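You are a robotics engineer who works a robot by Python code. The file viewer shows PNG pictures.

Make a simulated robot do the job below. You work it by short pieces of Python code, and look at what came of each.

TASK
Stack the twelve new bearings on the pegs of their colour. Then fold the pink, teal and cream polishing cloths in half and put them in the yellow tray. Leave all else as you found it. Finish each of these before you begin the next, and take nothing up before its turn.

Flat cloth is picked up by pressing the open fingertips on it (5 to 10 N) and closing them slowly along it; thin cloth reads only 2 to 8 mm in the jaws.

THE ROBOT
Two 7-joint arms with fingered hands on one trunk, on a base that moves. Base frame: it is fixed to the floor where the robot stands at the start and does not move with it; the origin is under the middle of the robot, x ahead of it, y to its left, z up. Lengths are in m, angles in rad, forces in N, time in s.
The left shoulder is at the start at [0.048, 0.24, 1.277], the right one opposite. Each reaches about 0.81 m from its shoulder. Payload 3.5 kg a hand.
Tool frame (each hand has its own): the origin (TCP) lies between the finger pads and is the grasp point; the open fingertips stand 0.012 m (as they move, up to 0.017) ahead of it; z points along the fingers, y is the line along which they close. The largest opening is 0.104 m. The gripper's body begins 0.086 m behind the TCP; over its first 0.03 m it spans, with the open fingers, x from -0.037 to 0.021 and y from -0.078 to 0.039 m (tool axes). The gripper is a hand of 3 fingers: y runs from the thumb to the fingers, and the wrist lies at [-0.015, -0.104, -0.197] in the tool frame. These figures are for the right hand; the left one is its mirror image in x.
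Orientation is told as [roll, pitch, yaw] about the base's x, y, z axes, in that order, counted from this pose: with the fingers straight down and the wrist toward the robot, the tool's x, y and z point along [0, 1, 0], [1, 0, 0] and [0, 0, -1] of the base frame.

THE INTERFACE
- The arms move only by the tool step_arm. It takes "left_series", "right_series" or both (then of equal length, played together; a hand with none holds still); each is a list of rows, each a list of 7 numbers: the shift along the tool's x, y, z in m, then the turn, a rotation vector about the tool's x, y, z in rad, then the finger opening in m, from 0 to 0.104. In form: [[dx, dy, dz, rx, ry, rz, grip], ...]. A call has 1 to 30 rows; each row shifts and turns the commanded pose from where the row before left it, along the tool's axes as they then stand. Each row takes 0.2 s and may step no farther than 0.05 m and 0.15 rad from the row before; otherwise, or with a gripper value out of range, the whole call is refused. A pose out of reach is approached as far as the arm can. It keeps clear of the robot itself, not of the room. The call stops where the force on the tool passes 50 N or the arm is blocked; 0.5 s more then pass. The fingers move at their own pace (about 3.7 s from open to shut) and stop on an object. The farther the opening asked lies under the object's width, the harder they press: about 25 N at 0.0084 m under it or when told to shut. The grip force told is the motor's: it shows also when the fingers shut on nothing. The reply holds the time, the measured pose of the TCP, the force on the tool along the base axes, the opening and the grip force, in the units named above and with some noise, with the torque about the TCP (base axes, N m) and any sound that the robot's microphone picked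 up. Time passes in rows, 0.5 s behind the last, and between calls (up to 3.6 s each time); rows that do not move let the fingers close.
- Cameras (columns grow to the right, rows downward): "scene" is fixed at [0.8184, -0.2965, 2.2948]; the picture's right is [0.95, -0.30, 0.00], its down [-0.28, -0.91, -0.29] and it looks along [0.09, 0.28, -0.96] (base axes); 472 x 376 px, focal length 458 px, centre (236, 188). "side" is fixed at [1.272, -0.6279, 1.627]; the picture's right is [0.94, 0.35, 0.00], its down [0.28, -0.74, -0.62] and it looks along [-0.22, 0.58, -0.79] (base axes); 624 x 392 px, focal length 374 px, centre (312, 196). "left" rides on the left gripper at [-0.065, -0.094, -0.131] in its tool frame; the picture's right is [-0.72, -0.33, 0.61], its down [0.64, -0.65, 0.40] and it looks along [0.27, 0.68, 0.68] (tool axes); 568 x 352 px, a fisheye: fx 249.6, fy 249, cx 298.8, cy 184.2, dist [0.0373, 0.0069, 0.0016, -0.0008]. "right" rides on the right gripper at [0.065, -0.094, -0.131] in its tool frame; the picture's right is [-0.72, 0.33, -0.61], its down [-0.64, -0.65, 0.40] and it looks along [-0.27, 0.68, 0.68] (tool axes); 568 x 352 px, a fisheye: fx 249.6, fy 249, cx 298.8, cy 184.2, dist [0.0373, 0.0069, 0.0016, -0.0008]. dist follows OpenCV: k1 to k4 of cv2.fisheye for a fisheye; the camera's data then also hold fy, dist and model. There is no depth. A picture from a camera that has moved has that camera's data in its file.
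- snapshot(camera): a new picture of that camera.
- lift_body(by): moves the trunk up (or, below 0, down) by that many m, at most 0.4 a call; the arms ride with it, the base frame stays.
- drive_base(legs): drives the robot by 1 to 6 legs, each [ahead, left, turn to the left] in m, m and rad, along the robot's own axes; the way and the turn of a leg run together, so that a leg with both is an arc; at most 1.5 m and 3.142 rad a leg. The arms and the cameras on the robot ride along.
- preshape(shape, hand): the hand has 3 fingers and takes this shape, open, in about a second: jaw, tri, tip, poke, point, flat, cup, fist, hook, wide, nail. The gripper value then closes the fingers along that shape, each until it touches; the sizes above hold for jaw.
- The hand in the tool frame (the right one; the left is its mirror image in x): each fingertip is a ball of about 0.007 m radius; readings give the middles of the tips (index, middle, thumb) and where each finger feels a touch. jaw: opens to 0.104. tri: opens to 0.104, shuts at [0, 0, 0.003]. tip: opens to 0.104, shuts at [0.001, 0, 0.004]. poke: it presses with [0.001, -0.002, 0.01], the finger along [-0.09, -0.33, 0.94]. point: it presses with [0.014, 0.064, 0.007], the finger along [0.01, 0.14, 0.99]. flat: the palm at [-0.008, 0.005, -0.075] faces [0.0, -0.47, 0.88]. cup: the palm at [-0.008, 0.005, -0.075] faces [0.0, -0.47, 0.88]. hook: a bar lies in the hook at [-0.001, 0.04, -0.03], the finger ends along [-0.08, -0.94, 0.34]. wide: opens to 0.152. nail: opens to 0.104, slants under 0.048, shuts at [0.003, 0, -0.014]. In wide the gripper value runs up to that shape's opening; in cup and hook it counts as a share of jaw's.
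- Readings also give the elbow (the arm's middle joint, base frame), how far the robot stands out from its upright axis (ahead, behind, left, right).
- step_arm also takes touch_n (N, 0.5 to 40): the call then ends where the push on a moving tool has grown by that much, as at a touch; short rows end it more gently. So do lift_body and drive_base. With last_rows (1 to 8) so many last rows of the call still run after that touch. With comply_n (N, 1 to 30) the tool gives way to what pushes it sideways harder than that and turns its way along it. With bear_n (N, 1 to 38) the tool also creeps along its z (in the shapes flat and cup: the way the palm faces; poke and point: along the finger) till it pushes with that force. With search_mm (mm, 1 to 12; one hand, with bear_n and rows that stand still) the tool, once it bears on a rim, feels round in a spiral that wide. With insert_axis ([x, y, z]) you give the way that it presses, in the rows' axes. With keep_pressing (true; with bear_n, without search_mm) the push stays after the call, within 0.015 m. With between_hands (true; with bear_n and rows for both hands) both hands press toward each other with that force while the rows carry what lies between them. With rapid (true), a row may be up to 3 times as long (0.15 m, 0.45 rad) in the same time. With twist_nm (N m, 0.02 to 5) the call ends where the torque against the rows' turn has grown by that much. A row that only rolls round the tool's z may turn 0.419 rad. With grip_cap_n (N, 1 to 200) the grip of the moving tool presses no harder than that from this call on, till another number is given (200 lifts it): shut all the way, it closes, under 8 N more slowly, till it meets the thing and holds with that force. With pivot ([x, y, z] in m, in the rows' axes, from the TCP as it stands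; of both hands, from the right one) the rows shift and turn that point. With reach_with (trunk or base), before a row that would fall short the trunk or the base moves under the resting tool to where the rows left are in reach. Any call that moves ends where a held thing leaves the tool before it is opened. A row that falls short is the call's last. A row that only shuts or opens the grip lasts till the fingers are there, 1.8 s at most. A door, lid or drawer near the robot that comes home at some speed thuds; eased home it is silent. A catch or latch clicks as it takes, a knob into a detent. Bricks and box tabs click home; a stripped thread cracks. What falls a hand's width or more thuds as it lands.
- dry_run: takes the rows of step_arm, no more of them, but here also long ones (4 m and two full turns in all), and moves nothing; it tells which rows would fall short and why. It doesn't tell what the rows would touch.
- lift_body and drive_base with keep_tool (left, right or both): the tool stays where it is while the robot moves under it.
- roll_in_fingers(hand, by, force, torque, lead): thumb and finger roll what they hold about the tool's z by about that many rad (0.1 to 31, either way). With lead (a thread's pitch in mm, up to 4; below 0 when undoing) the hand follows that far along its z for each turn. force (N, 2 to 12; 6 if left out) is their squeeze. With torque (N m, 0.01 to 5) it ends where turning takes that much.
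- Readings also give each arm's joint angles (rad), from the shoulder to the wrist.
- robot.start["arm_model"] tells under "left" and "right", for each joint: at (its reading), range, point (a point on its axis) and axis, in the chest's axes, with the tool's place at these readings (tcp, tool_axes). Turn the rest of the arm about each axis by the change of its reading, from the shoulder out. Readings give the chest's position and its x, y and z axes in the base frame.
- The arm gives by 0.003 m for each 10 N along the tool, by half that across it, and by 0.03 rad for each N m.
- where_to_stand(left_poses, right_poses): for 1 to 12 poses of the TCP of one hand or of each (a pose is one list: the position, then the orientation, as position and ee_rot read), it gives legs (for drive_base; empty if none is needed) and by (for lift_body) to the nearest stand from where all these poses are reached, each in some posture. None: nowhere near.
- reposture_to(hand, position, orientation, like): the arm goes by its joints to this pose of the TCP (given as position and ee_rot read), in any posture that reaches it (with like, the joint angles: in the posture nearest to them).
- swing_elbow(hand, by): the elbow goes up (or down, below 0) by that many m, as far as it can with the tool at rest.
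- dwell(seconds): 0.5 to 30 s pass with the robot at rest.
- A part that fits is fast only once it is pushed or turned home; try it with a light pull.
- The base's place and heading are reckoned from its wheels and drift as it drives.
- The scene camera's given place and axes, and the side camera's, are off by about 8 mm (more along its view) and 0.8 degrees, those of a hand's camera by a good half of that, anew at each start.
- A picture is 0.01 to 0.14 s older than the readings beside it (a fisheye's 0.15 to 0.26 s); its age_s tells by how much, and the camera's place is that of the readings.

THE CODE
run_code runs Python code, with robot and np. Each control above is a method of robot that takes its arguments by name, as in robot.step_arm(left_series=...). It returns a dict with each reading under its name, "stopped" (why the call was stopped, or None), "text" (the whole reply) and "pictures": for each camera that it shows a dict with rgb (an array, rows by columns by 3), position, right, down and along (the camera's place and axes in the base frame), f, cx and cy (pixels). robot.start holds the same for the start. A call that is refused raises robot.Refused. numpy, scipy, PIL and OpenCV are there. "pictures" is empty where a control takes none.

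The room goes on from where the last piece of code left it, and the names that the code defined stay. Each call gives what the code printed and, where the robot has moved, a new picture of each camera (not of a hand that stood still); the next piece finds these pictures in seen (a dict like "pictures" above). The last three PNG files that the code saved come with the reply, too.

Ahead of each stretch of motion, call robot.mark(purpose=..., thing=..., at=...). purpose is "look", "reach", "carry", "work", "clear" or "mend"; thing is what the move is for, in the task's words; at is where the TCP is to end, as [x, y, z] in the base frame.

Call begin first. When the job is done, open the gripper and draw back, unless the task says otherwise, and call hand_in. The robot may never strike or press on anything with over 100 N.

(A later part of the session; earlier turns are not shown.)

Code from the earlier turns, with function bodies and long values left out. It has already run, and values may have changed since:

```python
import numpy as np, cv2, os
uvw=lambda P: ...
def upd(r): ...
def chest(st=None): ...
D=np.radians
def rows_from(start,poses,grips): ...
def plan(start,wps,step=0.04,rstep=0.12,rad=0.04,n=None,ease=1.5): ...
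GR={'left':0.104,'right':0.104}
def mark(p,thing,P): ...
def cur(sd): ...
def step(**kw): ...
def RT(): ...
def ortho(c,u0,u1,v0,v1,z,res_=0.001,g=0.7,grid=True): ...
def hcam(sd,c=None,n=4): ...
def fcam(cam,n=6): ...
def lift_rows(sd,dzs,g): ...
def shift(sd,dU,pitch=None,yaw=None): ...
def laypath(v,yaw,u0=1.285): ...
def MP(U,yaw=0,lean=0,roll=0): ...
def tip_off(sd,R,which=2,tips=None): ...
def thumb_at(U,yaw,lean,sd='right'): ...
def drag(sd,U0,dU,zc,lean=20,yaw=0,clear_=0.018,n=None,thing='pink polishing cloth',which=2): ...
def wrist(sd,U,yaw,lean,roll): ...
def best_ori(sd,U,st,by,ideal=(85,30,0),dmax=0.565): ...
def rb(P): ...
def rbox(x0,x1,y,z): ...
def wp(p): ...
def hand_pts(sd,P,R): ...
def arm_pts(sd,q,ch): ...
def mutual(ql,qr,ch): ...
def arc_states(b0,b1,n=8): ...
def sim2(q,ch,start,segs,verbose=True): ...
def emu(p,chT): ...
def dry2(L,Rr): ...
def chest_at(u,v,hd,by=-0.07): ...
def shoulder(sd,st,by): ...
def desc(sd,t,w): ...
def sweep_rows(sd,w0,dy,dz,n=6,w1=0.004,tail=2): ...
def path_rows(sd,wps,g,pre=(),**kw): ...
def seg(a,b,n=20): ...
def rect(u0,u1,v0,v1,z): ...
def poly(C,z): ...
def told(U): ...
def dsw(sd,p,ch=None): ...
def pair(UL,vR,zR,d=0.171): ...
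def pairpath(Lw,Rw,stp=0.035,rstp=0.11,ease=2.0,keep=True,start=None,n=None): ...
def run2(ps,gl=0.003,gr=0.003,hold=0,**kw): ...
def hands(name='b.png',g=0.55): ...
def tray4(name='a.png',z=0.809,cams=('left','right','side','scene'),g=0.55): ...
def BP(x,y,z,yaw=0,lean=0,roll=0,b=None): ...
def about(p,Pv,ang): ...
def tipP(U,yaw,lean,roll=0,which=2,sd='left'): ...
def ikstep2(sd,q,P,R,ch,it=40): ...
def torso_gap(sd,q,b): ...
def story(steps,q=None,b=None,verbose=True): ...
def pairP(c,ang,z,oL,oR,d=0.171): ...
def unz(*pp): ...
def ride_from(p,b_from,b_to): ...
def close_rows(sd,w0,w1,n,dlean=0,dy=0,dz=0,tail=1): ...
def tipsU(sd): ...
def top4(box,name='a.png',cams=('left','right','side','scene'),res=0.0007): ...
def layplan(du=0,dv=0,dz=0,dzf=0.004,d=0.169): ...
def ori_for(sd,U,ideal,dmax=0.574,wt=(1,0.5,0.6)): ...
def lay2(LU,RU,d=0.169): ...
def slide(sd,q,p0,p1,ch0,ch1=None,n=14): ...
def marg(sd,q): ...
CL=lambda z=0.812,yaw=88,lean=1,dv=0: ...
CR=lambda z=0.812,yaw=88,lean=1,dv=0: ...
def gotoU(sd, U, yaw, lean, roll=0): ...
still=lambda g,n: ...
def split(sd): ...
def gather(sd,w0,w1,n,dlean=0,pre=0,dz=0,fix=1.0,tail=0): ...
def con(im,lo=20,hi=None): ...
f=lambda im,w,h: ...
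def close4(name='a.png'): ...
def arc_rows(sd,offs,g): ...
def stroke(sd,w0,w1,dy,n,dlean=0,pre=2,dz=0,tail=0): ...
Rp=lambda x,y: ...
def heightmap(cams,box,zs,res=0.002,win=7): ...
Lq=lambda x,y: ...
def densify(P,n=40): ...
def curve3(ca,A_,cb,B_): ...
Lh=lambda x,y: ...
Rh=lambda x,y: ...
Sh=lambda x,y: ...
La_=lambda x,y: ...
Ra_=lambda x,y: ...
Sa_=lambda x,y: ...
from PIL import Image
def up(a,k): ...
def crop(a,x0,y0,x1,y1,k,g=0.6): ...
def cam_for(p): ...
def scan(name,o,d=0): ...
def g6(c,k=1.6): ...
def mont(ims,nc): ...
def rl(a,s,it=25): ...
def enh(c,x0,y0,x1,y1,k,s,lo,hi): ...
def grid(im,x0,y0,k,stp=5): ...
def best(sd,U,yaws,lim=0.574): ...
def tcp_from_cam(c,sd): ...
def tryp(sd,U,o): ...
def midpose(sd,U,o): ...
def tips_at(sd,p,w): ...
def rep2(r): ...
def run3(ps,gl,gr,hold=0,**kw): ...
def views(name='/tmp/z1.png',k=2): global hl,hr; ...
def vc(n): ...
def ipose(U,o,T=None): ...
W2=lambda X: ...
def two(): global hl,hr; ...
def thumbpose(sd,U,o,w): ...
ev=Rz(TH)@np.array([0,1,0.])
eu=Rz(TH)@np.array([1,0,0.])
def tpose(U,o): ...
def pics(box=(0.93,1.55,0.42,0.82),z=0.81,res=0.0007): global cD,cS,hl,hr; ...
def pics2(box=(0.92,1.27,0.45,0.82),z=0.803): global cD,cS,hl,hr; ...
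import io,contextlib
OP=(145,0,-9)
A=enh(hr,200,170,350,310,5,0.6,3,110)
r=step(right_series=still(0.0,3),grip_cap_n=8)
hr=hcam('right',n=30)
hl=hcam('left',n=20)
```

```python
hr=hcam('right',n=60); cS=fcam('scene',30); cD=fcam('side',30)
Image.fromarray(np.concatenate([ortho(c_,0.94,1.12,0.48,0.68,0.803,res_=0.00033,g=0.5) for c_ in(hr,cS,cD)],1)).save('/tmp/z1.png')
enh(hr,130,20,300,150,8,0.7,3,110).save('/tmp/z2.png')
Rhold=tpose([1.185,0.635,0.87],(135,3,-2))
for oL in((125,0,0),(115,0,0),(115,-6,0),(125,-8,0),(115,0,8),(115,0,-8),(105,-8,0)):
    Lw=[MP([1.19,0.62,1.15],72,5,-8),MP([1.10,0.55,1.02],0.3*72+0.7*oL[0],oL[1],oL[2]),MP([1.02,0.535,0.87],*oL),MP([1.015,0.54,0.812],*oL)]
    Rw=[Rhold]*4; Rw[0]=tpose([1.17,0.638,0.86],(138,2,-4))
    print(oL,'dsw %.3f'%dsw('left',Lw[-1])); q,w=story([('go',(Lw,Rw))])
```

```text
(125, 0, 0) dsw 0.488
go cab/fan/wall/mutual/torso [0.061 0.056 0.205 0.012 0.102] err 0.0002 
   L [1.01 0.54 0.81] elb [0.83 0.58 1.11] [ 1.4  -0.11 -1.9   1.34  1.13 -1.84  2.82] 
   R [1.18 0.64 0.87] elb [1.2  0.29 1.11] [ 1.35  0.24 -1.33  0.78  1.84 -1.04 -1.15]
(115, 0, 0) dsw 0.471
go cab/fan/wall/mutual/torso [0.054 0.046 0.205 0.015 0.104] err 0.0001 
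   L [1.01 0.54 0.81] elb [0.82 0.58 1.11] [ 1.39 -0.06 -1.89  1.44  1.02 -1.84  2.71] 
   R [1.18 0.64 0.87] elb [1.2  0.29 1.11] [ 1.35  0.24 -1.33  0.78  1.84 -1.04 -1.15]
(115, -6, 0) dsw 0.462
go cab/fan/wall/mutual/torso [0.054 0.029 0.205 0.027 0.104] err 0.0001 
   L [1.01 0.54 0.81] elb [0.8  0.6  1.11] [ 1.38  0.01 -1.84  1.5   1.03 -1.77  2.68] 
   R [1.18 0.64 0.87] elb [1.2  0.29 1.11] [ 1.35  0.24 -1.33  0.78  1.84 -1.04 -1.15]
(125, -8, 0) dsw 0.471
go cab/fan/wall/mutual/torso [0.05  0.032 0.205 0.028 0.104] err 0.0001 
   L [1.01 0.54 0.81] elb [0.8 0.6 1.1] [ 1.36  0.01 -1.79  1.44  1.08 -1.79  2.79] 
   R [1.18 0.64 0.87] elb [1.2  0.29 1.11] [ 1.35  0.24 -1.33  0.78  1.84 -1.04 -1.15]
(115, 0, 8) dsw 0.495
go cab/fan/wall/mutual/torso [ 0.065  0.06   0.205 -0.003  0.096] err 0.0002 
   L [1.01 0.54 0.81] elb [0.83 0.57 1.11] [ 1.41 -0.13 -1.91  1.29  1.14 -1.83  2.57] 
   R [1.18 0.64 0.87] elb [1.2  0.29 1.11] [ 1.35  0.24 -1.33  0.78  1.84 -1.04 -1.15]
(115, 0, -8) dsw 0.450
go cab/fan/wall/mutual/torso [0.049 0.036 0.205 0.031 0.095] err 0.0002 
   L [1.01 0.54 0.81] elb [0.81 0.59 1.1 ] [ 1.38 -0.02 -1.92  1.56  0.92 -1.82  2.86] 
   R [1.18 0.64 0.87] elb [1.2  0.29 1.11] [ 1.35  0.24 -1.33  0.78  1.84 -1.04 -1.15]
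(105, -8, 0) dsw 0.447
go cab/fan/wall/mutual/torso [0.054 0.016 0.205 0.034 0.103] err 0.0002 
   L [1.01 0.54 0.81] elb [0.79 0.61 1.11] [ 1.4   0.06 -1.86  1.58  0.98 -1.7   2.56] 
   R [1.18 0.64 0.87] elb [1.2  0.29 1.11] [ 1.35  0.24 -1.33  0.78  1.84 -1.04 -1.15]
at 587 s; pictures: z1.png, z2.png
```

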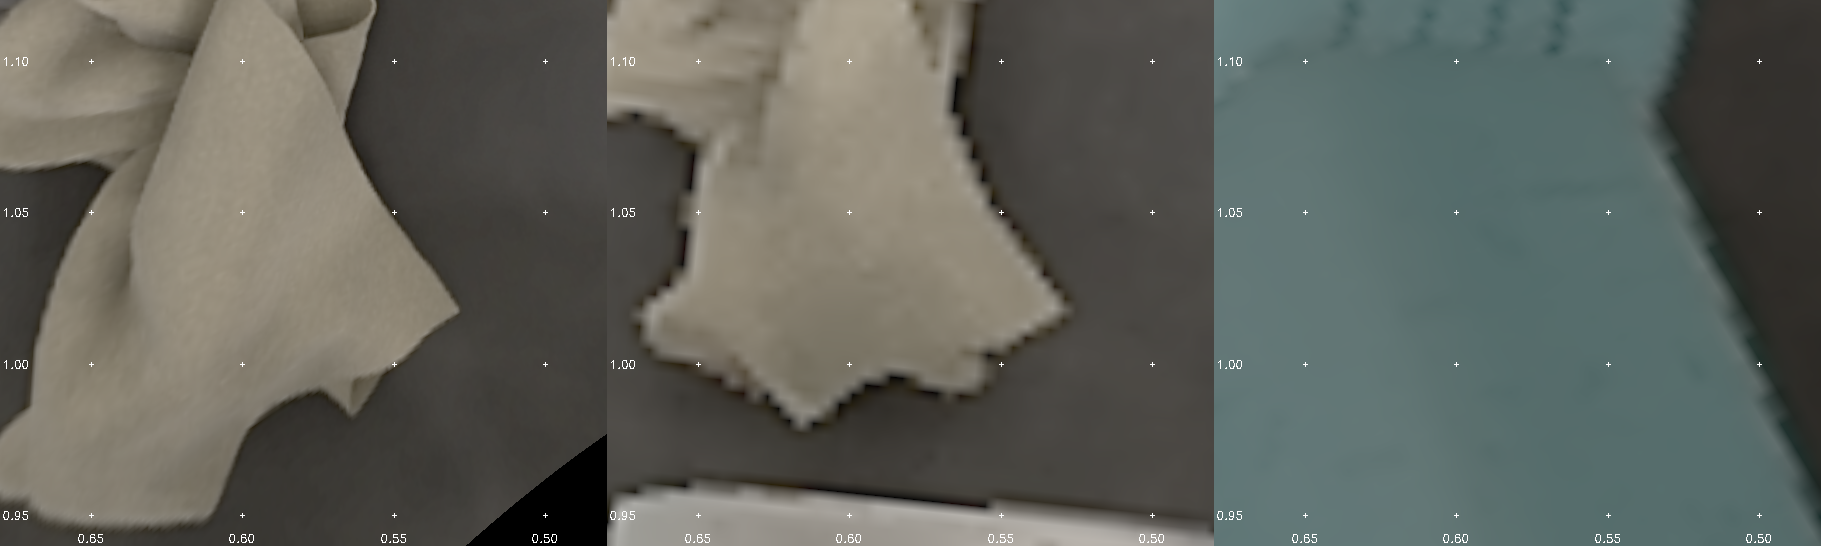

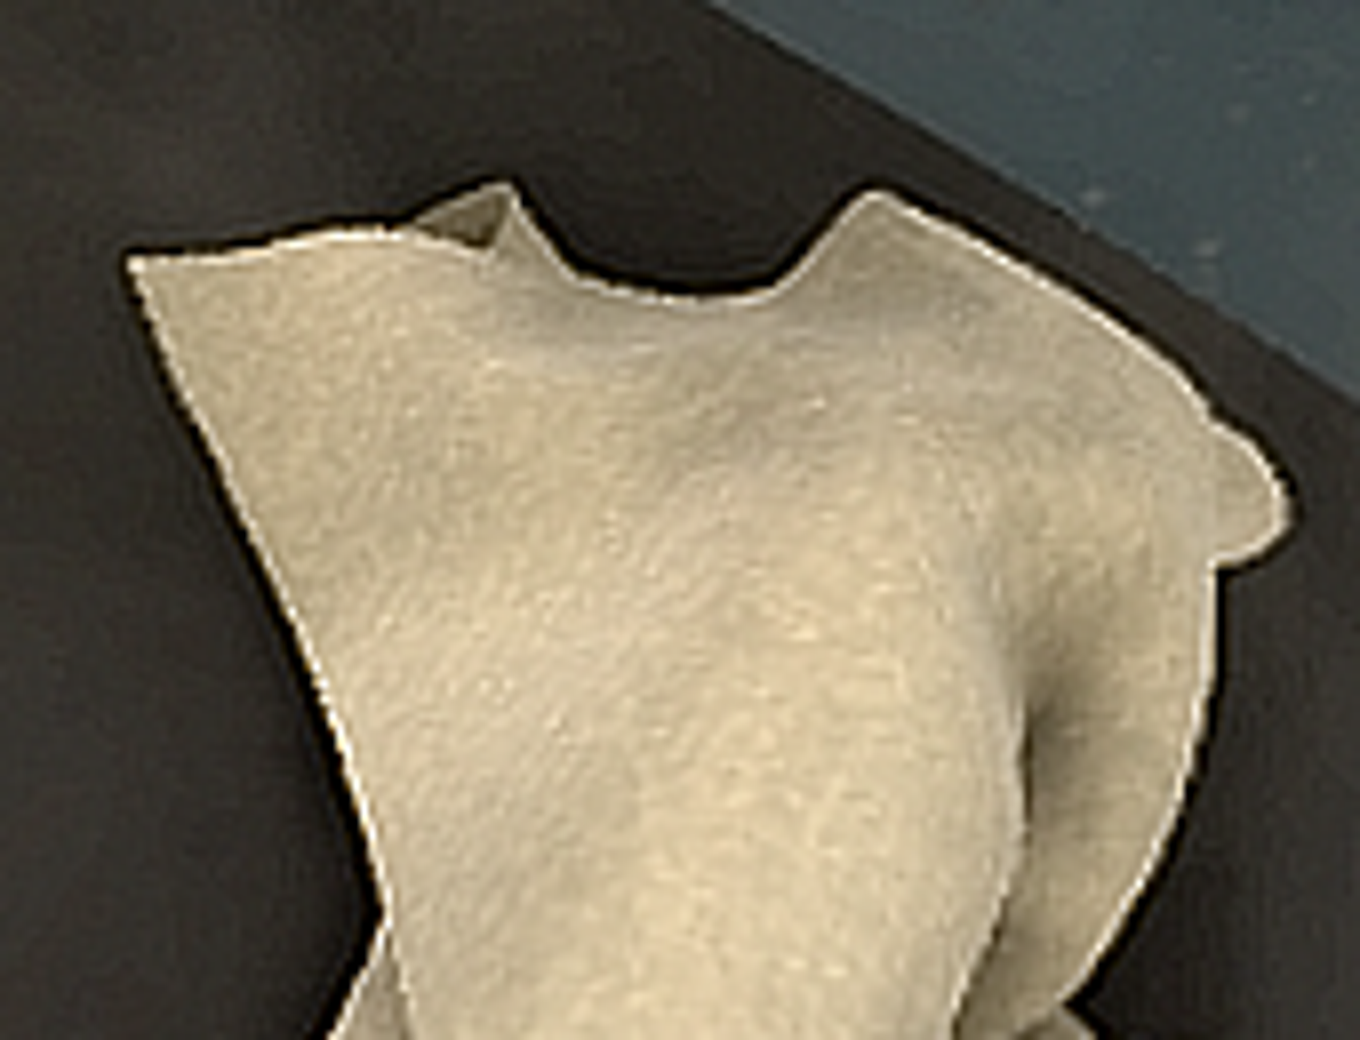

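```python
def quiet(*a,**k):
    s=io.StringIO()
    with contextlib.redirect_stdout(s): q,w=story(*a,**k)
    return q,w,[l.split('torso')[1].strip() for l in s.getvalue().split('\n') if 'torso' in l]
oL=(120,0,-2)
Lw=[MP([1.19,0.62,1.15],72,5,-8),MP([1.10,0.55,1.02],105,0,-2),MP([1.02,0.535,0.87],*oL),MP([1.015,0.535,0.812],*oL)]
for U,o in (([1.185,0.635,0.87],(135,3,-2)),([1.185,0.635,0.87],(145,3,-2)),([1.185,0.635,0.90],(140,3,0)),([1.195,0.62,0.89],(140,3,2)),([1.195,0.62,0.89],(130,3,6)),([1.19,0.63,0.89],(148,6,-3)),([1.19,0.63,0.89],(125,-6,6))):
    Rh=tpose(U,o); Rw=[Rh]*4; q,w,s=quiet([('go',(Lw,Rw))]); ch=chest()
    A_,ra=arm_pts('left',q['left'],ch); B_,rb=arm_pts('right',q['right'],ch); d=np.linalg.norm(A_[:,None]-B_[None],axis=2)-ra[:,None]-rb[None]; i,j=np.unravel_index(d.argmin(),d.shape)
    print(U,o,'dsw %.3f'%dsw('right',Rh),s,round(d.min(),3),uvw(A_[i]).round(2),ra[i],uvw(B_[j]).round(2),rb[j])
def best(sd,U,lim=0.572,yaw0=88):
    out=[]
    for yaw in range(45,100,5):
        for lean in range(0,36,3):
            for roll in range(0,-40,-3):
                p=MP(U,yaw,lean,roll)
                if dsw(sd,p)<lim:
                    H,rad=hand_pts(sd,*p)
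                    if (1.545-uvw(H)[:,0]-rad).min()>0.025: out.append(((yaw-yaw0)**2+lean**2+roll**2,(yaw,lean,roll))); break
    return min(out)[1] if out else None
for v,z in((0.54,1.08),(0.56,1.03),(0.62,0.98),(0.675,0.93),(0.63,0.87),(0.595,0.832)):
    print(v,z,best('left',[1.272,v,z]),best('right',[1.488,v+0.01,z]))
```

```text
[1.185, 0.635, 0.87] (135, 3, -2) dsw 0.559 ['[0.054 0.049 0.205 0.019 0.103] err 0.0002'] 0.067 [1.11 0.48 0.94] 0.022 [1.2  0.51 0.99] 0.022
[1.185, 0.635, 0.87] (145, 3, -2) dsw 0.579 ['[ 0.054  0.049  0.205 -0.001  0.103] err 0.0002'] 0.078 [1.04 0.43 1.01] 0.055 [1.19 0.36 1.11] 0.058333333333333334
[1.185, 0.635, 0.9] (140, 3, 0) dsw 0.569 ['[0.054 0.049 0.205 0.001 0.103] err 0.0002'] 0.096 [1.11 0.48 0.94] 0.022 [1.21 0.52 1.03] 0.022
[1.195, 0.62, 0.89] (140, 3, 2) dsw 0.571 ['[0.054 0.049 0.202 0.014 0.103] err 0.0002'] 0.1 [1.11 0.48 0.94] 0.022 [1.23 0.51 1.02] 0.022
[1.195, 0.62, 0.89] (130, 3, 6) dsw 0.564 ['[0.054 0.049 0.203 0.025 0.103] err 0.0002'] 0.092 [1.11 0.48 0.94] 0.022 [1.21 0.51 1.02] 0.022
[1.19, 0.63, 0.89] (148, 6, -3) dsw 0.576 ['[0.054 0.049 0.201 0.008 0.103] err 0.0002'] 0.094 [1.04 0.43 1.01] 0.055 [1.2  0.35 1.11] 0.058333333333333334
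[1.19, 0.63, 0.89] (125, -6, 6) dsw 0.569 ['[ 0.054  0.049  0.203 -0.011  0.102] err 0.0002'] 0.09 [1.11 0.48 0.94] 0.022 [1.19 0.53 1.04] 0.022
0.54 1.08 (80, 6, -15) (85, 9, -9)
0.56 1.03 (80, 6, -15) (80, 9, -9)
0.62 0.98 (80, 9, -18) (75, 18, -18)
0.675 0.93 (80, 9, -27) None
0.63 0.87 (75, 6, -27) None
0.595 0.832 (70, 6, -27) None
at 587 s; pictures: none, as the robot has not moved
```

```python
Rh=tpose([1.19,0.625,0.875],(130,3,3)); oL=(120,4,-2)
Lend=MP([1.02,0.53,0.875],*oL)
res_=[]
for U1,o1 in (([1.19,0.62,1.18],(75,5,-8)),([1.16,0.62,1.18],(85,3,-5)),([1.14,0.60,1.17],(90,3,0)),([1.15,0.58,1.18],(85,0,-3))):
  for U2,o2 in (([1.10,0.55,1.02],(105,0,-2)),([1.07,0.55,1.04],(115,3,0)),([1.06,0.53,1.02],(118,4,2)),([1.08,0.53,1.06],(112,4,0))):
    q,w,s=quiet([('go',([MP(U1,*o1),MP(U2,*o2),Lend],[tpose([1.175,0.632,0.862],(135,2,-1)),Rh,Rh]))]); print(U1,o1,U2,o2,s)
for v,z in((0.54,1.08),(0.555,1.03),(0.61,0.98),(0.66,0.935),(0.62,0.88),(0.585,0.838)):
    print(v,z,'L',['%.3f'%dsw('left',MP([1.26,v,z],*o)) for o in((80,5,-20),(72,5,-25),(65,5,-25))],'R',['%.3f'%dsw('right',MP([1.472,v+0.005,z],*o)) for o in((85,5,-20),(80,5,-30),(80,8,-40),(70,12,-35),(70,18,-35))])
```

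```text
[1.19, 0.62, 1.18] (75, 5, -8) [1.1, 0.55, 1.02] (105, 0, -2) ['[0.088 0.062 0.204 0.023 0.097] err 0.0002']
[1.19, 0.62, 1.18] (75, 5, -8) [1.07, 0.55, 1.04] (115, 3, 0) ['[0.088 0.065 0.204 0.038 0.096] err 0.0002']
[1.19, 0.62, 1.18] (75, 5, -8) [1.06, 0.53, 1.02] (118, 4, 2) ['[0.088 0.075 0.204 0.028 0.09 ] err 0.0002']
[1.19, 0.62, 1.18] (75, 5, -8) [1.08, 0.53, 1.06] (112, 4, 0) ['[0.088 0.073 0.204 0.03  0.088] err 0.0002']
[1.16, 0.62, 1.18] (85, 3, -5) [1.1, 0.55, 1.02] (105, 0, -2) ['[0.088 0.063 0.202 0.021 0.095] err 0.0002']
[1.16, 0.62, 1.18] (85, 3, -5) [1.07, 0.55, 1.04] (115, 3, 0) ['[0.088 0.066 0.202 0.038 0.094] err 0.0002']
[1.16, 0.62, 1.18] (85, 3, -5) [1.06, 0.53, 1.02] (118, 4, 2) ['[0.088 0.075 0.201 0.027 0.09 ] err 0.0002']
[1.16, 0.62, 1.18] (85, 3, -5) [1.08, 0.53, 1.06] (112, 4, 0) ['[0.088 0.073 0.201 0.029 0.088] err 0.0002']
[1.14, 0.6, 1.17] (90, 3, 0) [1.1, 0.55, 1.02] (105, 0, -2) ['[0.088 0.063 0.202 0.021 0.087] err 0.0002']
[1.14, 0.6, 1.17] (90, 3, 0) [1.07, 0.55, 1.04] (115, 3, 0) ['[0.088 0.067 0.202 0.037 0.087] err 0.0002']
[1.14, 0.6, 1.17] (90, 3, 0) [1.06, 0.53, 1.02] (118, 4, 2) ['[0.088 0.075 0.202 0.027 0.088] err 0.0003']
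[1.14, 0.6, 1.17] (90, 3, 0) [1.08, 0.53, 1.06] (112, 4, 0) ['[0.088 0.073 0.202 0.028 0.087] err 0.0002']
[1.15, 0.58, 1.18] (85, 0, -3) [1.1, 0.55, 1.02] (105, 0, -2) ['[0.088 0.065 0.205 0.02  0.089] err 0.0002']
[1.15, 0.58, 1.18] (85, 0, -3) [1.07, 0.55, 1.04] (115, 3, 0) ['[0.088 0.066 0.205 0.037 0.089] err 0.0002']
[1.15, 0.58, 1.18] (85, 0, -3) [1.06, 0.53, 1.02] (118, 4, 2) ['[0.088 0.075 0.205 0.027 0.089] err 0.0002']
[1.15, 0.58, 1.18] (85, 0, -3) [1.08, 0.53, 1.06] (112, 4, 0) ['[0.088 0.073 0.204 0.027 0.088] err 0.0002']
0.54 1.08 L ['0.544', '0.518', '0.511'] R ['0.533', '0.510', '0.486', '0.488', '0.475']
0.555 1.03 L ['0.543', '0.519', '0.513'] R ['0.540', '0.518', '0.497', '0.500', '0.488']
0.61 0.98 L ['0.555', '0.534', '0.529'] R ['0.579', '0.561', '0.544', '0.547', '0.536']
0.66 0.935 L ['0.574', '0.556', '0.553'] R ['0.620', '0.605', '0.591', '0.595', '0.584']
0.62 0.88 L ['0.575', '0.557', '0.553'] R ['0.602', '0.587', '0.574', '0.577', '0.569']
0.585 0.838 L ['0.581', '0.562', '0.557'] R ['0.590', '0.575', '0.564', '0.566', '0.560']
at 587 s; pictures: none, as the robot has not moved
```

```python
Lw=[MP([1.165,0.625,1.175],83,3,-5),MP([1.065,0.555,1.045],115,3,0),Lend]; Rw=[tpose([1.178,0.632,0.850],(135,2,-1)),tpose([1.19,0.625,0.865],(130,3,3)),Rh]
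q,w=story([('go',(Lw,Rw))])
ps=pairpath(Lw,Rw,stp=0.032,rstp=0.1,keep=False); n=len(ps['left']); t=dry2(ps['left'],ps['right']); print(n,t)
if t[0]=='every row is in reach' and w>0.04:
    mark('mend','cream polishing cloth',Lend[0])
    r=upd(robot.preshape(shape='tip',hand='left')); GR['left']=r['left_grip_width']
    r=run3(ps,list(np.linspace(0.10,0.04,n)),0.0); print(r['right_fingertips'])
    hl=hcam('left',n=30); hr=hcam('right',n=30)
    mont([g6(hl,1.7),g6(hr,1.7)],2).save('/tmp/z1.png')
    Image.fromarray(np.concatenate([ortho(c_,0.94,1.22,0.47,0.70,0.803,res_=0.00035,g=0.5) for c_ in(hl,hr)],1)).save('/tmp/z2.png')
```

```text
go cab/fan/wall/mutual/torso [0.088 0.063 0.202 0.042 0.097] err 0.0002 
   L [1.01 0.53 0.88] elb [0.85 0.57 1.17] [ 1.62 -0.17 -1.98  1.49  1.31 -1.86  2.89] 
   R [1.18 0.63 0.88] elb [1.2  0.29 1.11] [ 1.36  0.27 -1.33  0.78  1.86 -1.07 -1.05]
19 ['every row is in reach']
t 592.3 None
  left [1.0105 0.5288 0.8748] F [0.0, 0.1, 0.8] w 0.041 gf 0.1 elb [0.84 0.58 1.14] tips [[1.007, 0.552, 0.873], [1.014, 0.517, 0.921], [1.034, 0.505, 0.87]]
  right [1.1816 0.6261 0.8771] F [0.8, -0.5, 0.5] w 0.0046 gf 3.8 elb [1.2  0.29 1.11] tips [[1.186, 0.63, 0.874], [1.203, 0.629, 0.931], [1.198, 0.619, 0.875]]
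   {'cab': 0.088, 'fan': 0.068, 'wall': 0.296, 'tab': 0.109} []
[[0.0012, 0.0063, 0.0032], [-0.0081, -0.0035, -0.055], [-0.0007, -0.0094, 0.0017]]
at 592 s; pictures: scene, right, left, side, z1.png, z2.png
```

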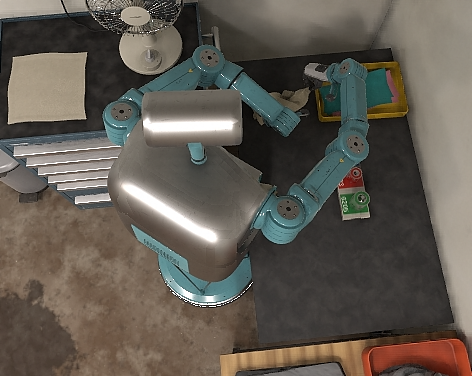

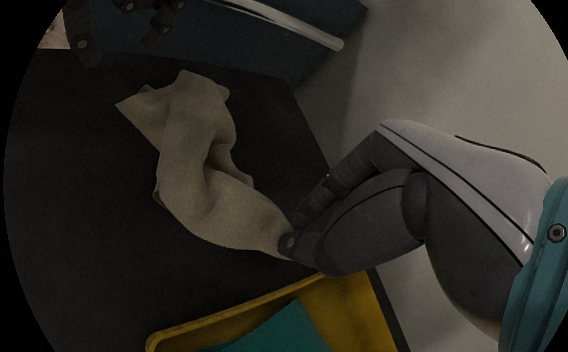

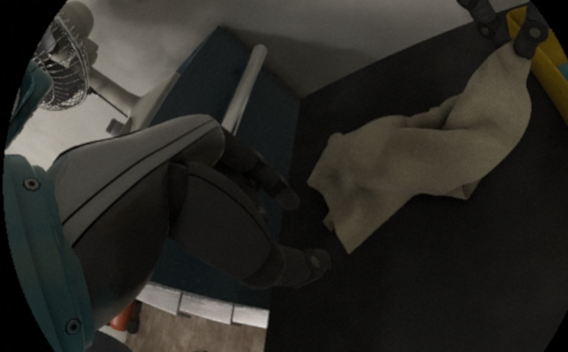

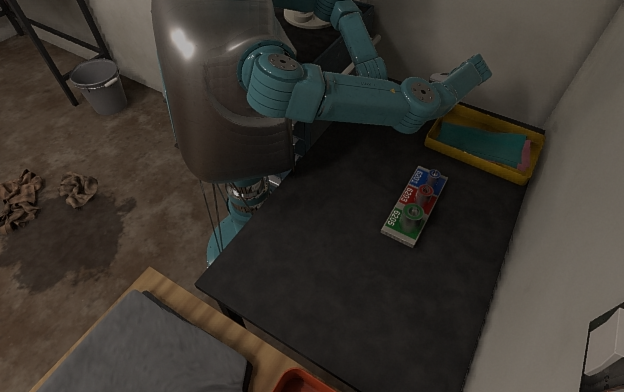

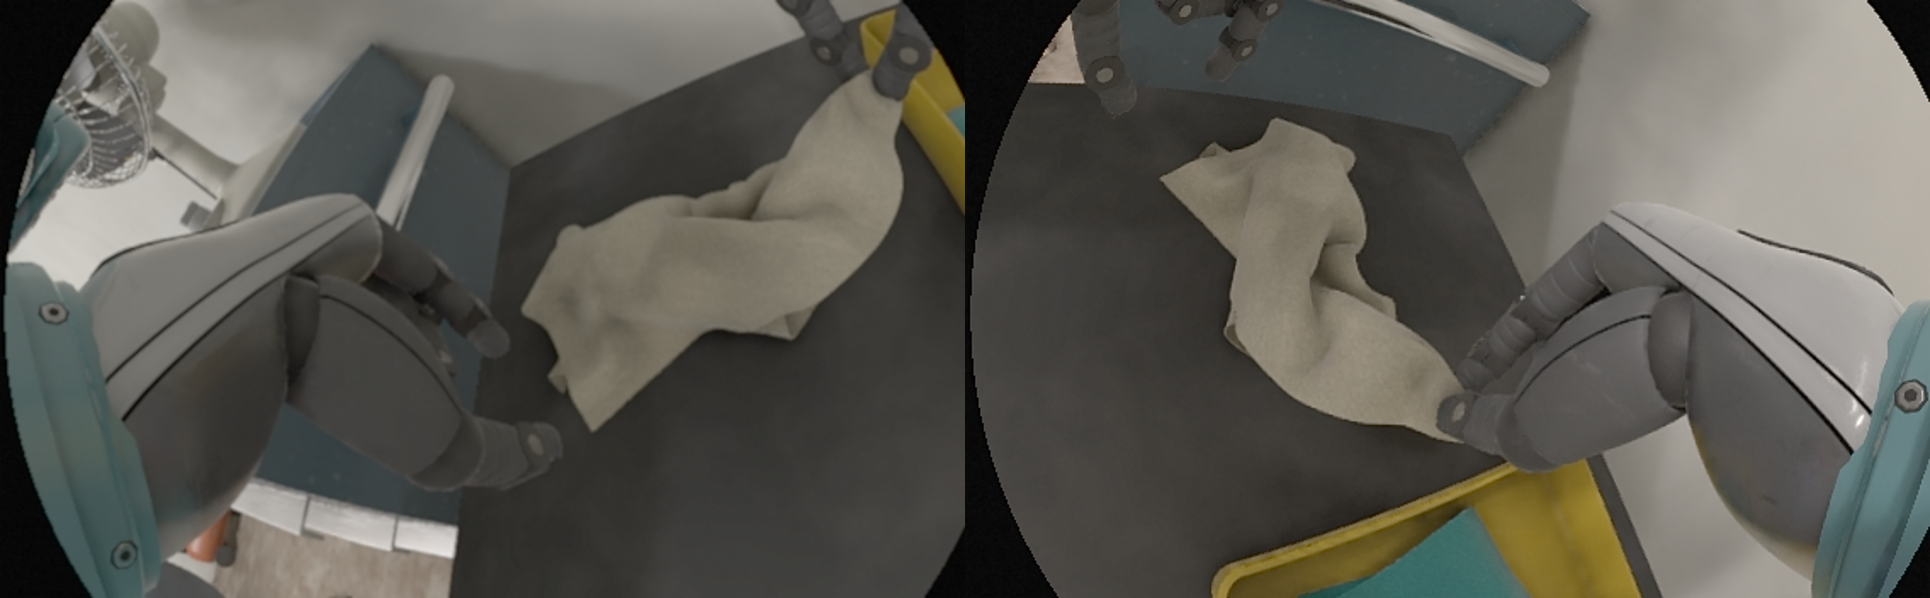

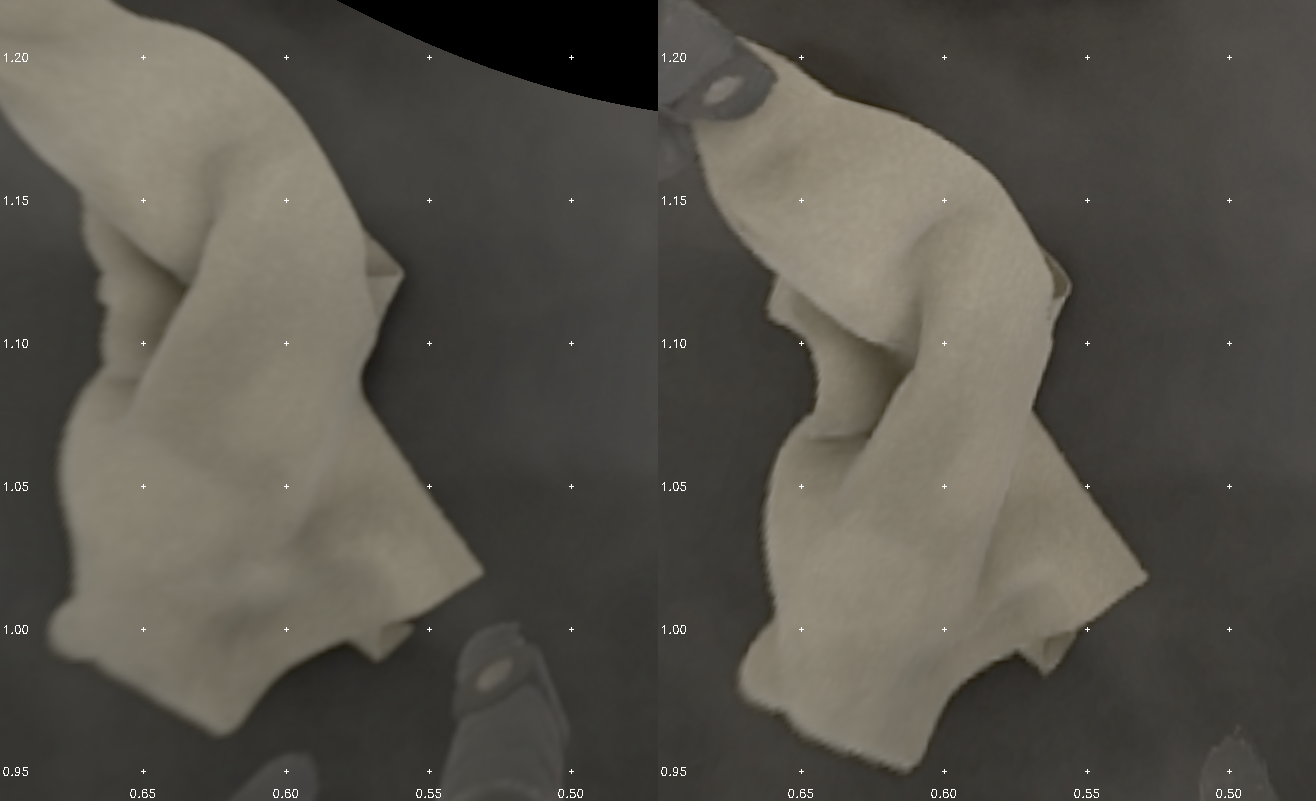

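```python
ODl=(116,10,0); wL=0.040; UL=np.array([1.021,0.5445])
Lw=[thumbpose('left',[*UL,0.838],ODl,wL),thumbpose('left',[*UL,0.818],ODl,wL)]
Rc=cur('right'); q,w=story([('go',(Lw+[thumbpose('left',[*UL,0.81],ODl,wL),thumbpose('left',[1.035,0.51,0.81],ODl,wL)],[Rc]*4))])
ps=plan(cur('left'),Lw,0.016,0.08,0.012,None,1.2)+[thumbpose('left',[*UL,z],ODl,wL) for z in(0.8135,0.8115,0.811)]
t=robot.dry_run(left_series=rows_from(cur('left'),ps,[wL]*len(ps)))['text'].split('\n')[0]; print(len(ps),t)
if t.startswith('every') and w>0.04:
    mark('mend','cream polishing cloth',ps[-1][0])
    r=run3({'left':ps},wL,0); print(r['left_wrist_torque'])
    r=step(left_series=still(wL,4),bear_n=6); rep2(r); print(r['left_wrist_torque'],r['left_fingertips'])
    hl=hcam('left',n=30); hr=hcam('right',n=30)
    mont([enh(hl,240,130,440,330,4,1.0,3,110),enh(hr,70,20,270,220,4,0.6,3,110)],2).save('/tmp/z1.png')
```

```text
go cab/fan/wall/mutual/torso [0.06  0.062 0.216 0.052 0.089] err 0.0002 
   L [1.01 0.53 0.82] elb [0.85 0.55 1.11] [ 1.38 -0.23 -1.97  1.27  1.03 -1.93  2.73] 
   R [1.18 0.63 0.88] elb [1.2  0.29 1.11] [ 1.35  0.26 -1.31  0.77  1.85 -1.08 -1.05]
9 every row is in reach
t 594.4 None
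  left [1.0006 0.5685 0.819 ] F [0.0, 0.9, 1.0] w 0.0414 gf 0.1 elb [0.82 0.57 1.09] tips [[0.997, 0.593, 0.819], [1.007, 0.554, 0.865], [1.022, 0.545, 0.811]]
  right [1.1817 0.6261 0.8771] F [0.9, -0.2, 0.3] w 0.0046 gf 3.7 elb [1.2  0.29 1.11] tips [[1.186, 0.63, 0.874], [1.203, 0.629, 0.931], [1.198, 0.619, 0.875]]
   {'cab': 0.037, 'fan': 0.052, 'wall': 0.302, 'tab': 0.04} []
[-0.21, 0.01, 0.03]
t 595.5 None
  left [1.0007 0.5679 0.8175] F [0.3, -0.2, 5.4] w 0.0414 gf 0.1 elb [0.82 0.57 1.08] tips [[0.997, 0.593, 0.818], [1.007, 0.553, 0.863], [1.023, 0.544, 0.81]]
  right [1.1814 0.6256 0.8774] F [1.0, -0.4, 0.2] w 0.0046 gf 3.9 elb [1.2  0.29 1.11] tips [[1.186, 0.63, 0.875], [1.203, 0.628, 0.932], [1.197, 0.619, 0.875]]
   {'cab': 0.036, 'fan': 0.052, 'wall': 0.303, 'tab': 0.039} []
[-0.26, -0.04, 0.01] [[0.0007, 0.0272, 0.0045], [0.0092, -0.0043, -0.0471], [-0.0005, -0.0281, 0.0032]]
at 596 s; pictures: scene, left, side, z1.png
```

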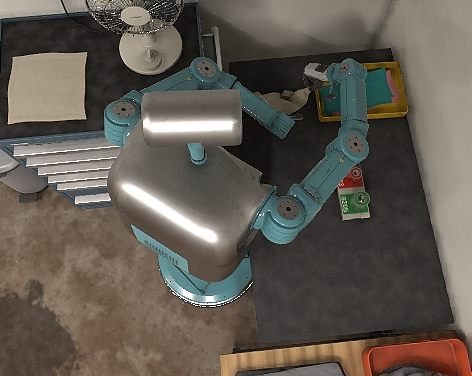

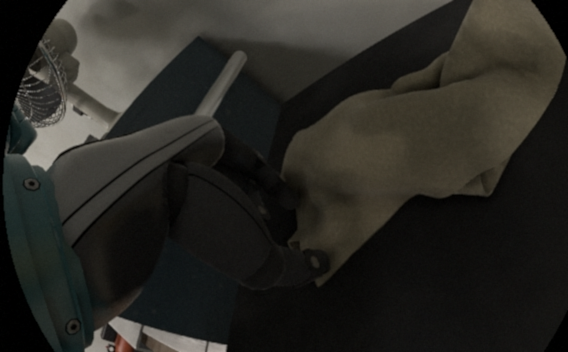

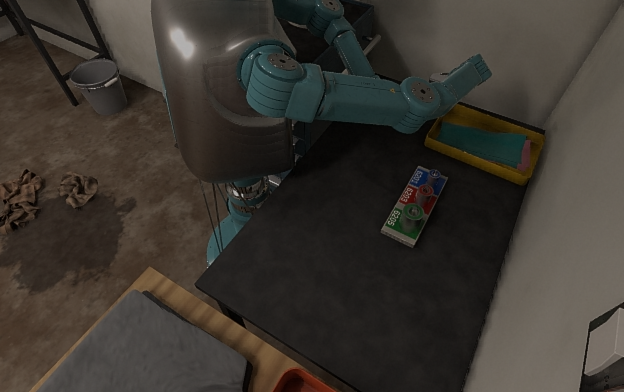

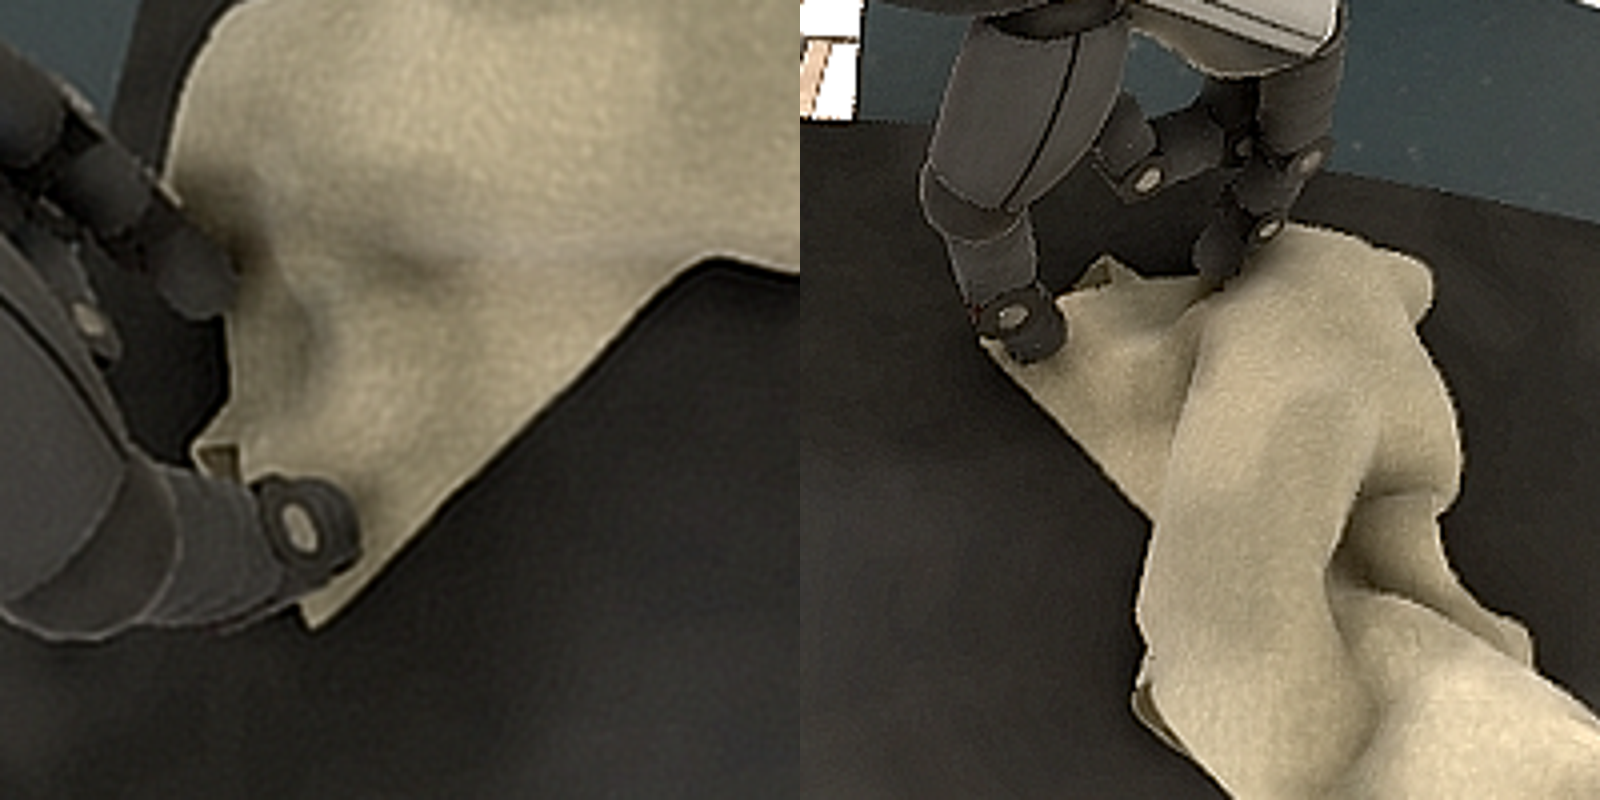

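```python
P,R=cur('left'); e=eu*np.cos(D(-70))+ev*np.sin(D(-70))
ps={'left':[(P+e*d+[0,0,-0.0015],R) for d in(0.0,0.002,0.006,0.011,0.016,0.021,0.026,0.031,0.034,0.035)]}
mark('mend','cream polishing cloth',ps['left'][-1][0])
r=run3(ps,wL,0,bear_n=6)
hl=hcam('left',n=30); hr=hcam('right',n=30)
mont([enh(hl,240,100,470,330,4,1.0,3,110),enh(hr,60,20,290,250,4,0.6,3,110)],2).save('/tmp/z1.png')
Image.fromarray(np.concatenate([ortho(c_,0.94,1.15,0.46,0.70,0.803,res_=0.00033,g=0.5) for c_ in(hl,hr)],1)).save('/tmp/z2.png')
```

```text
t 598.0 None
  left [1.0118 0.5386 0.8173] F [-1.1, 7.2, 10.9] w 0.0418 gf 0.0 elb [0.83 0.55 1.08] tips [[1.008, 0.563, 0.818], [1.018, 0.523, 0.863], [1.032, 0.516, 0.809]]
  right [1.181  0.626  0.8774] F [1.0, -0.2, 0.2] w 0.0046 gf 3.7 elb [1.2  0.29 1.11] tips [[1.185, 0.63, 0.875], [1.203, 0.628, 0.932], [1.197, 0.619, 0.875]]
   {'cab': 0.034, 'fan': 0.074, 'wall': 0.325, 'tab': 0.038} []
at 598 s; pictures: scene, left, side, z1.png, z2.png
```

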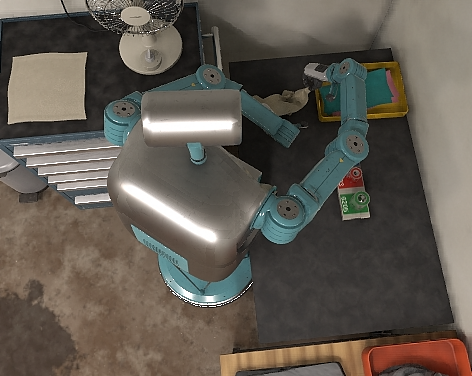

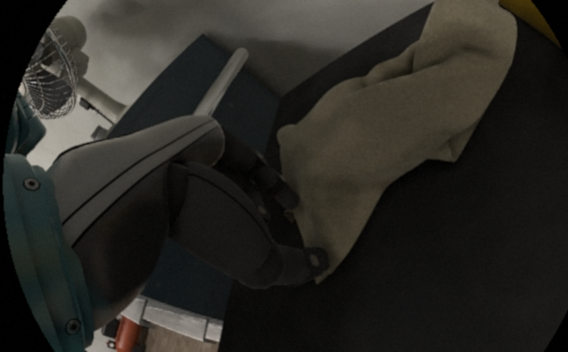

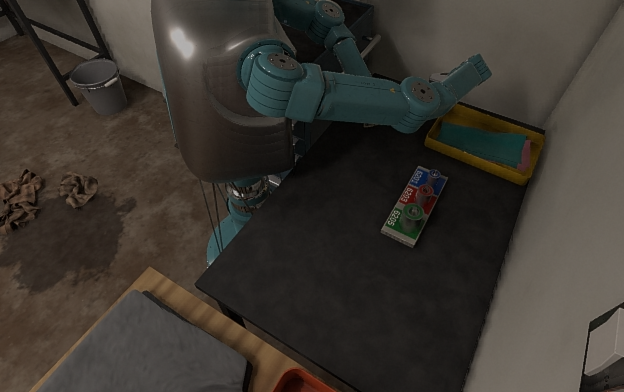

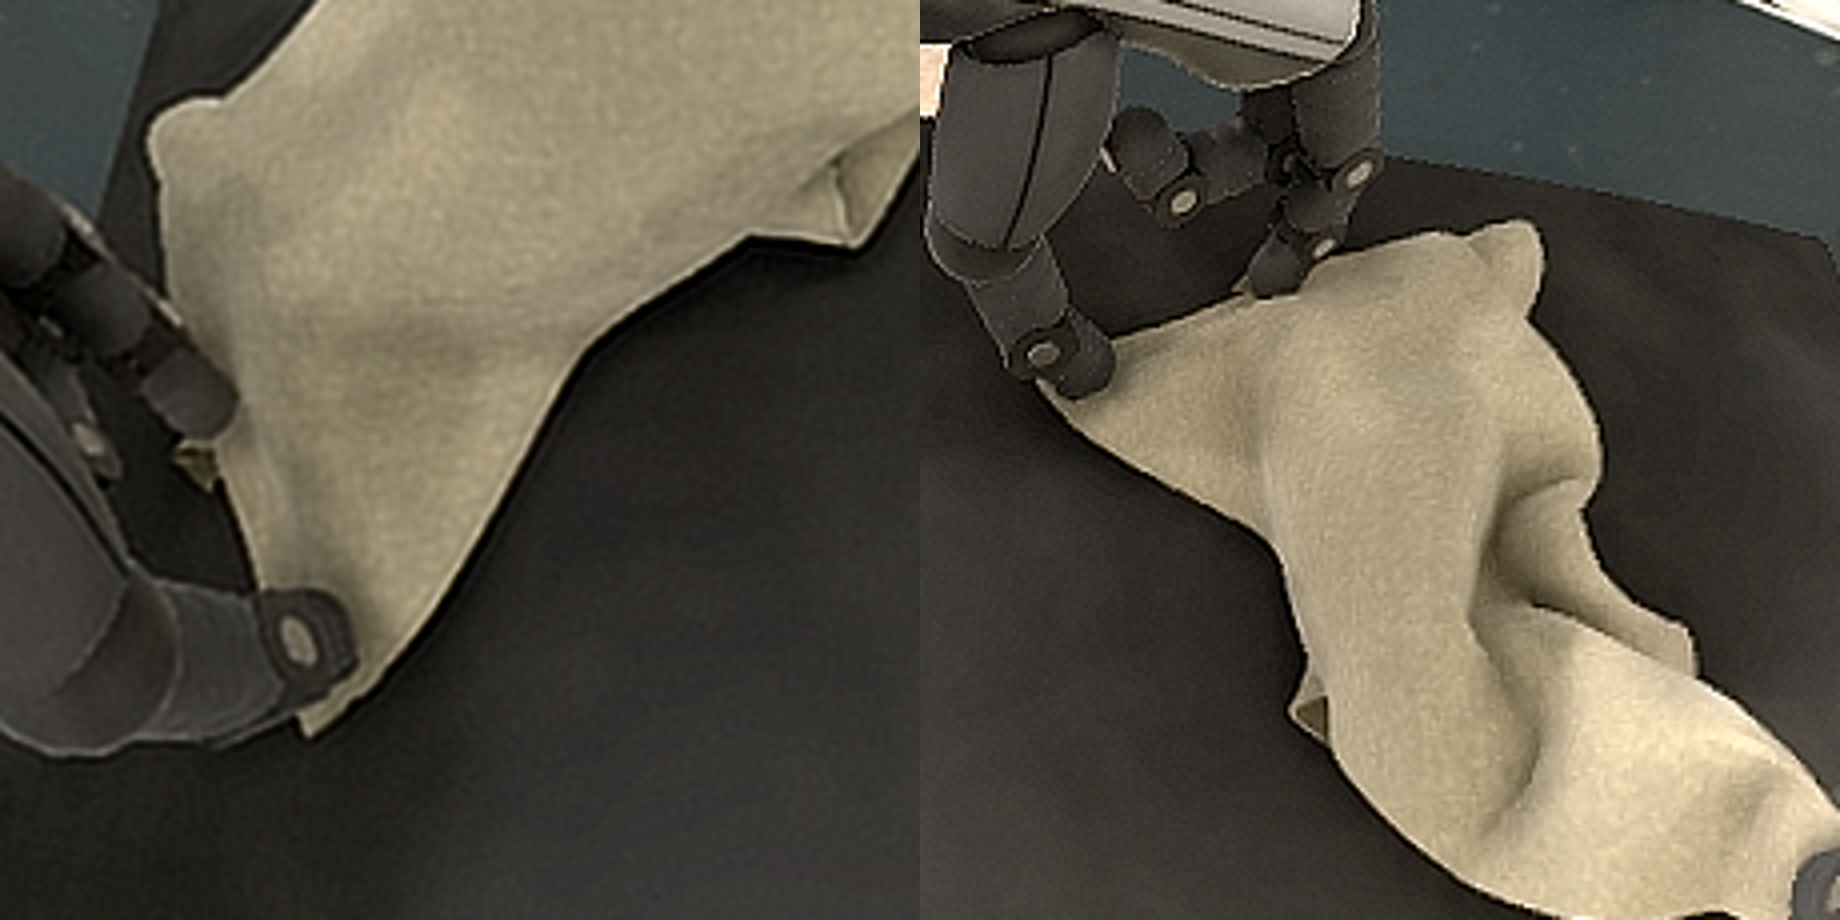

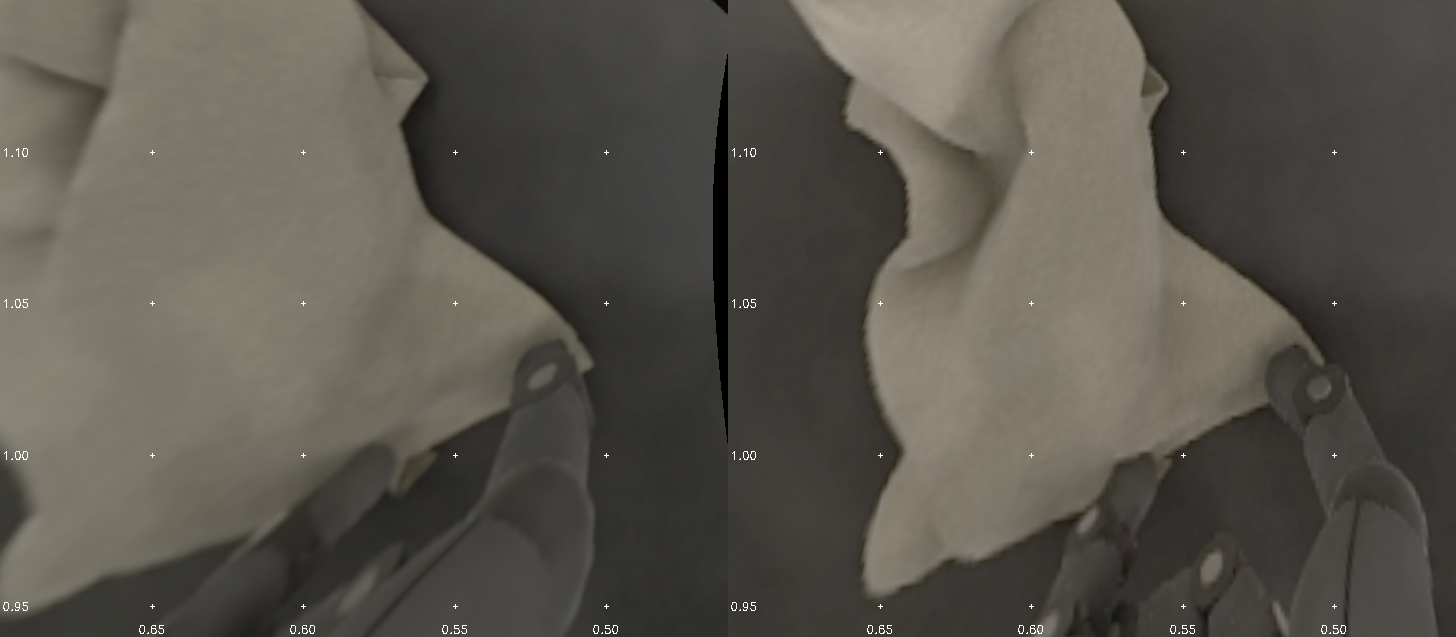

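```python
OPl=(115,1,0); UM=np.array([1.0245,0.5432]); wL=0.039
def lpose(U,o):
    P,R=MP(U,*o); return P-R@np.array([0.0,0,0.0035]),R
Lw=[thumbpose('left',[1.033,0.516,0.822],ODl,0.04),lpose([*UM,0.828],OPl),lpose([*UM,0.817],OPl)]
ps=plan(cur('left'),Lw,0.009,0.06,0.006,None,1.2)+[lpose([*UM,z],OPl) for z in(0.813,0.8115)]
q,w=story([('go',(Lw+ps[-1:],[cur('right')]*4))])
t=robot.dry_run(left_series=rows_from(cur('left'),ps,[wL]*len(ps)))['text'].split('\n')[0]; print(len(ps),t)
if t.startswith('every') and w>0.04:
    mark('mend','cream polishing cloth',ps[-1][0])
    r=run3({'left':ps},0.04,0); T0=np.array(r['left_wrist_torque']); F0=np.array(r['left_force']); print(T0)
    r=step(left_series=still(0.04,4),bear_n=8); rep2(r); print(r['left_wrist_torque'],r['left_fingertips'])
    dF=np.array(r['left_force'])-F0; dT=np.array(r['left_wrist_torque'])-T0; hy=cur('left')[1][:,1]; print('centre of load along y',np.dot([-dT[1],dT[0],0],hy)/dF[2])
    hl=hcam('left',n=30); hr=hcam('right',n=30)
    mont([enh(hl,240,130,440,330,4,1.0,3,110),enh(hr,60,20,260,220,4,0.6,3,110)],2).save('/tmp/z1.png')
```

```text
go cab/fan/wall/mutual/torso [0.047 0.054 0.216 0.059 0.091] err 0.0005 
   L [1.02 0.54 0.82] elb [0.82 0.58 1.1 ] [ 1.34 -0.08 -1.83  1.39  0.94 -1.88  2.65] 
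   R [1.18 0.63 0.88] elb [1.2  0.29 1.11] [ 1.35  0.26 -1.31  0.78  1.85 -1.08 -1.05]
9 every row is in reach
t 600.1 None
  left [1.016  0.5398 0.8132] F [0.8, 0.5, 4.7] w 0.0418 gf 0.1 elb [0.81 0.57 1.06] tips [[1.013, 0.565, 0.809], [1.019, 0.532, 0.86], [1.037, 0.514, 0.81]]
  right [1.1816 0.6256 0.8778] F [0.8, -0.3, 0.2] w 0.0046 gf 3.0 elb [1.2  0.29 1.11] tips [[1.186, 0.63, 0.875], [1.203, 0.628, 0.932], [1.198, 0.619, 0.876]]
   {'cab': 0.02, 'fan': 0.043, 'wall': 0.306, 'tab': 0.054} []
[-0.22  0.08  0.06]
t 601.2 None
  left [1.0164 0.5404 0.8132] F [0.9, 0.2, 8.2] w 0.038 gf 0.1 elb [0.81 0.57 1.06] tips [[1.015, 0.564, 0.809], [1.019, 0.532, 0.86], [1.038, 0.515, 0.81]]
  right [1.1813 0.6256 0.8775] F [0.7, -0.3, 0.0] w 0.0046 gf 4.0 elb [1.2  0.29 1.11] tips [[1.186, 0.63, 0.875], [1.203, 0.628, 0.932], [1.197, 0.619, 0.875]]
   {'cab': 0.02, 'fan': 0.044, 'wall': 0.306, 'tab': 0.053} []
[-0.18, 0.06, 0.02] [[-0.0003, 0.0255, 0.0046], [0.0092, -0.0043, -0.0471], [0.0001, -0.0288, 0.0029]]
centre of load along y 0.009654666235389598
at 601 s; pictures: scene, left, side, z1.png
```

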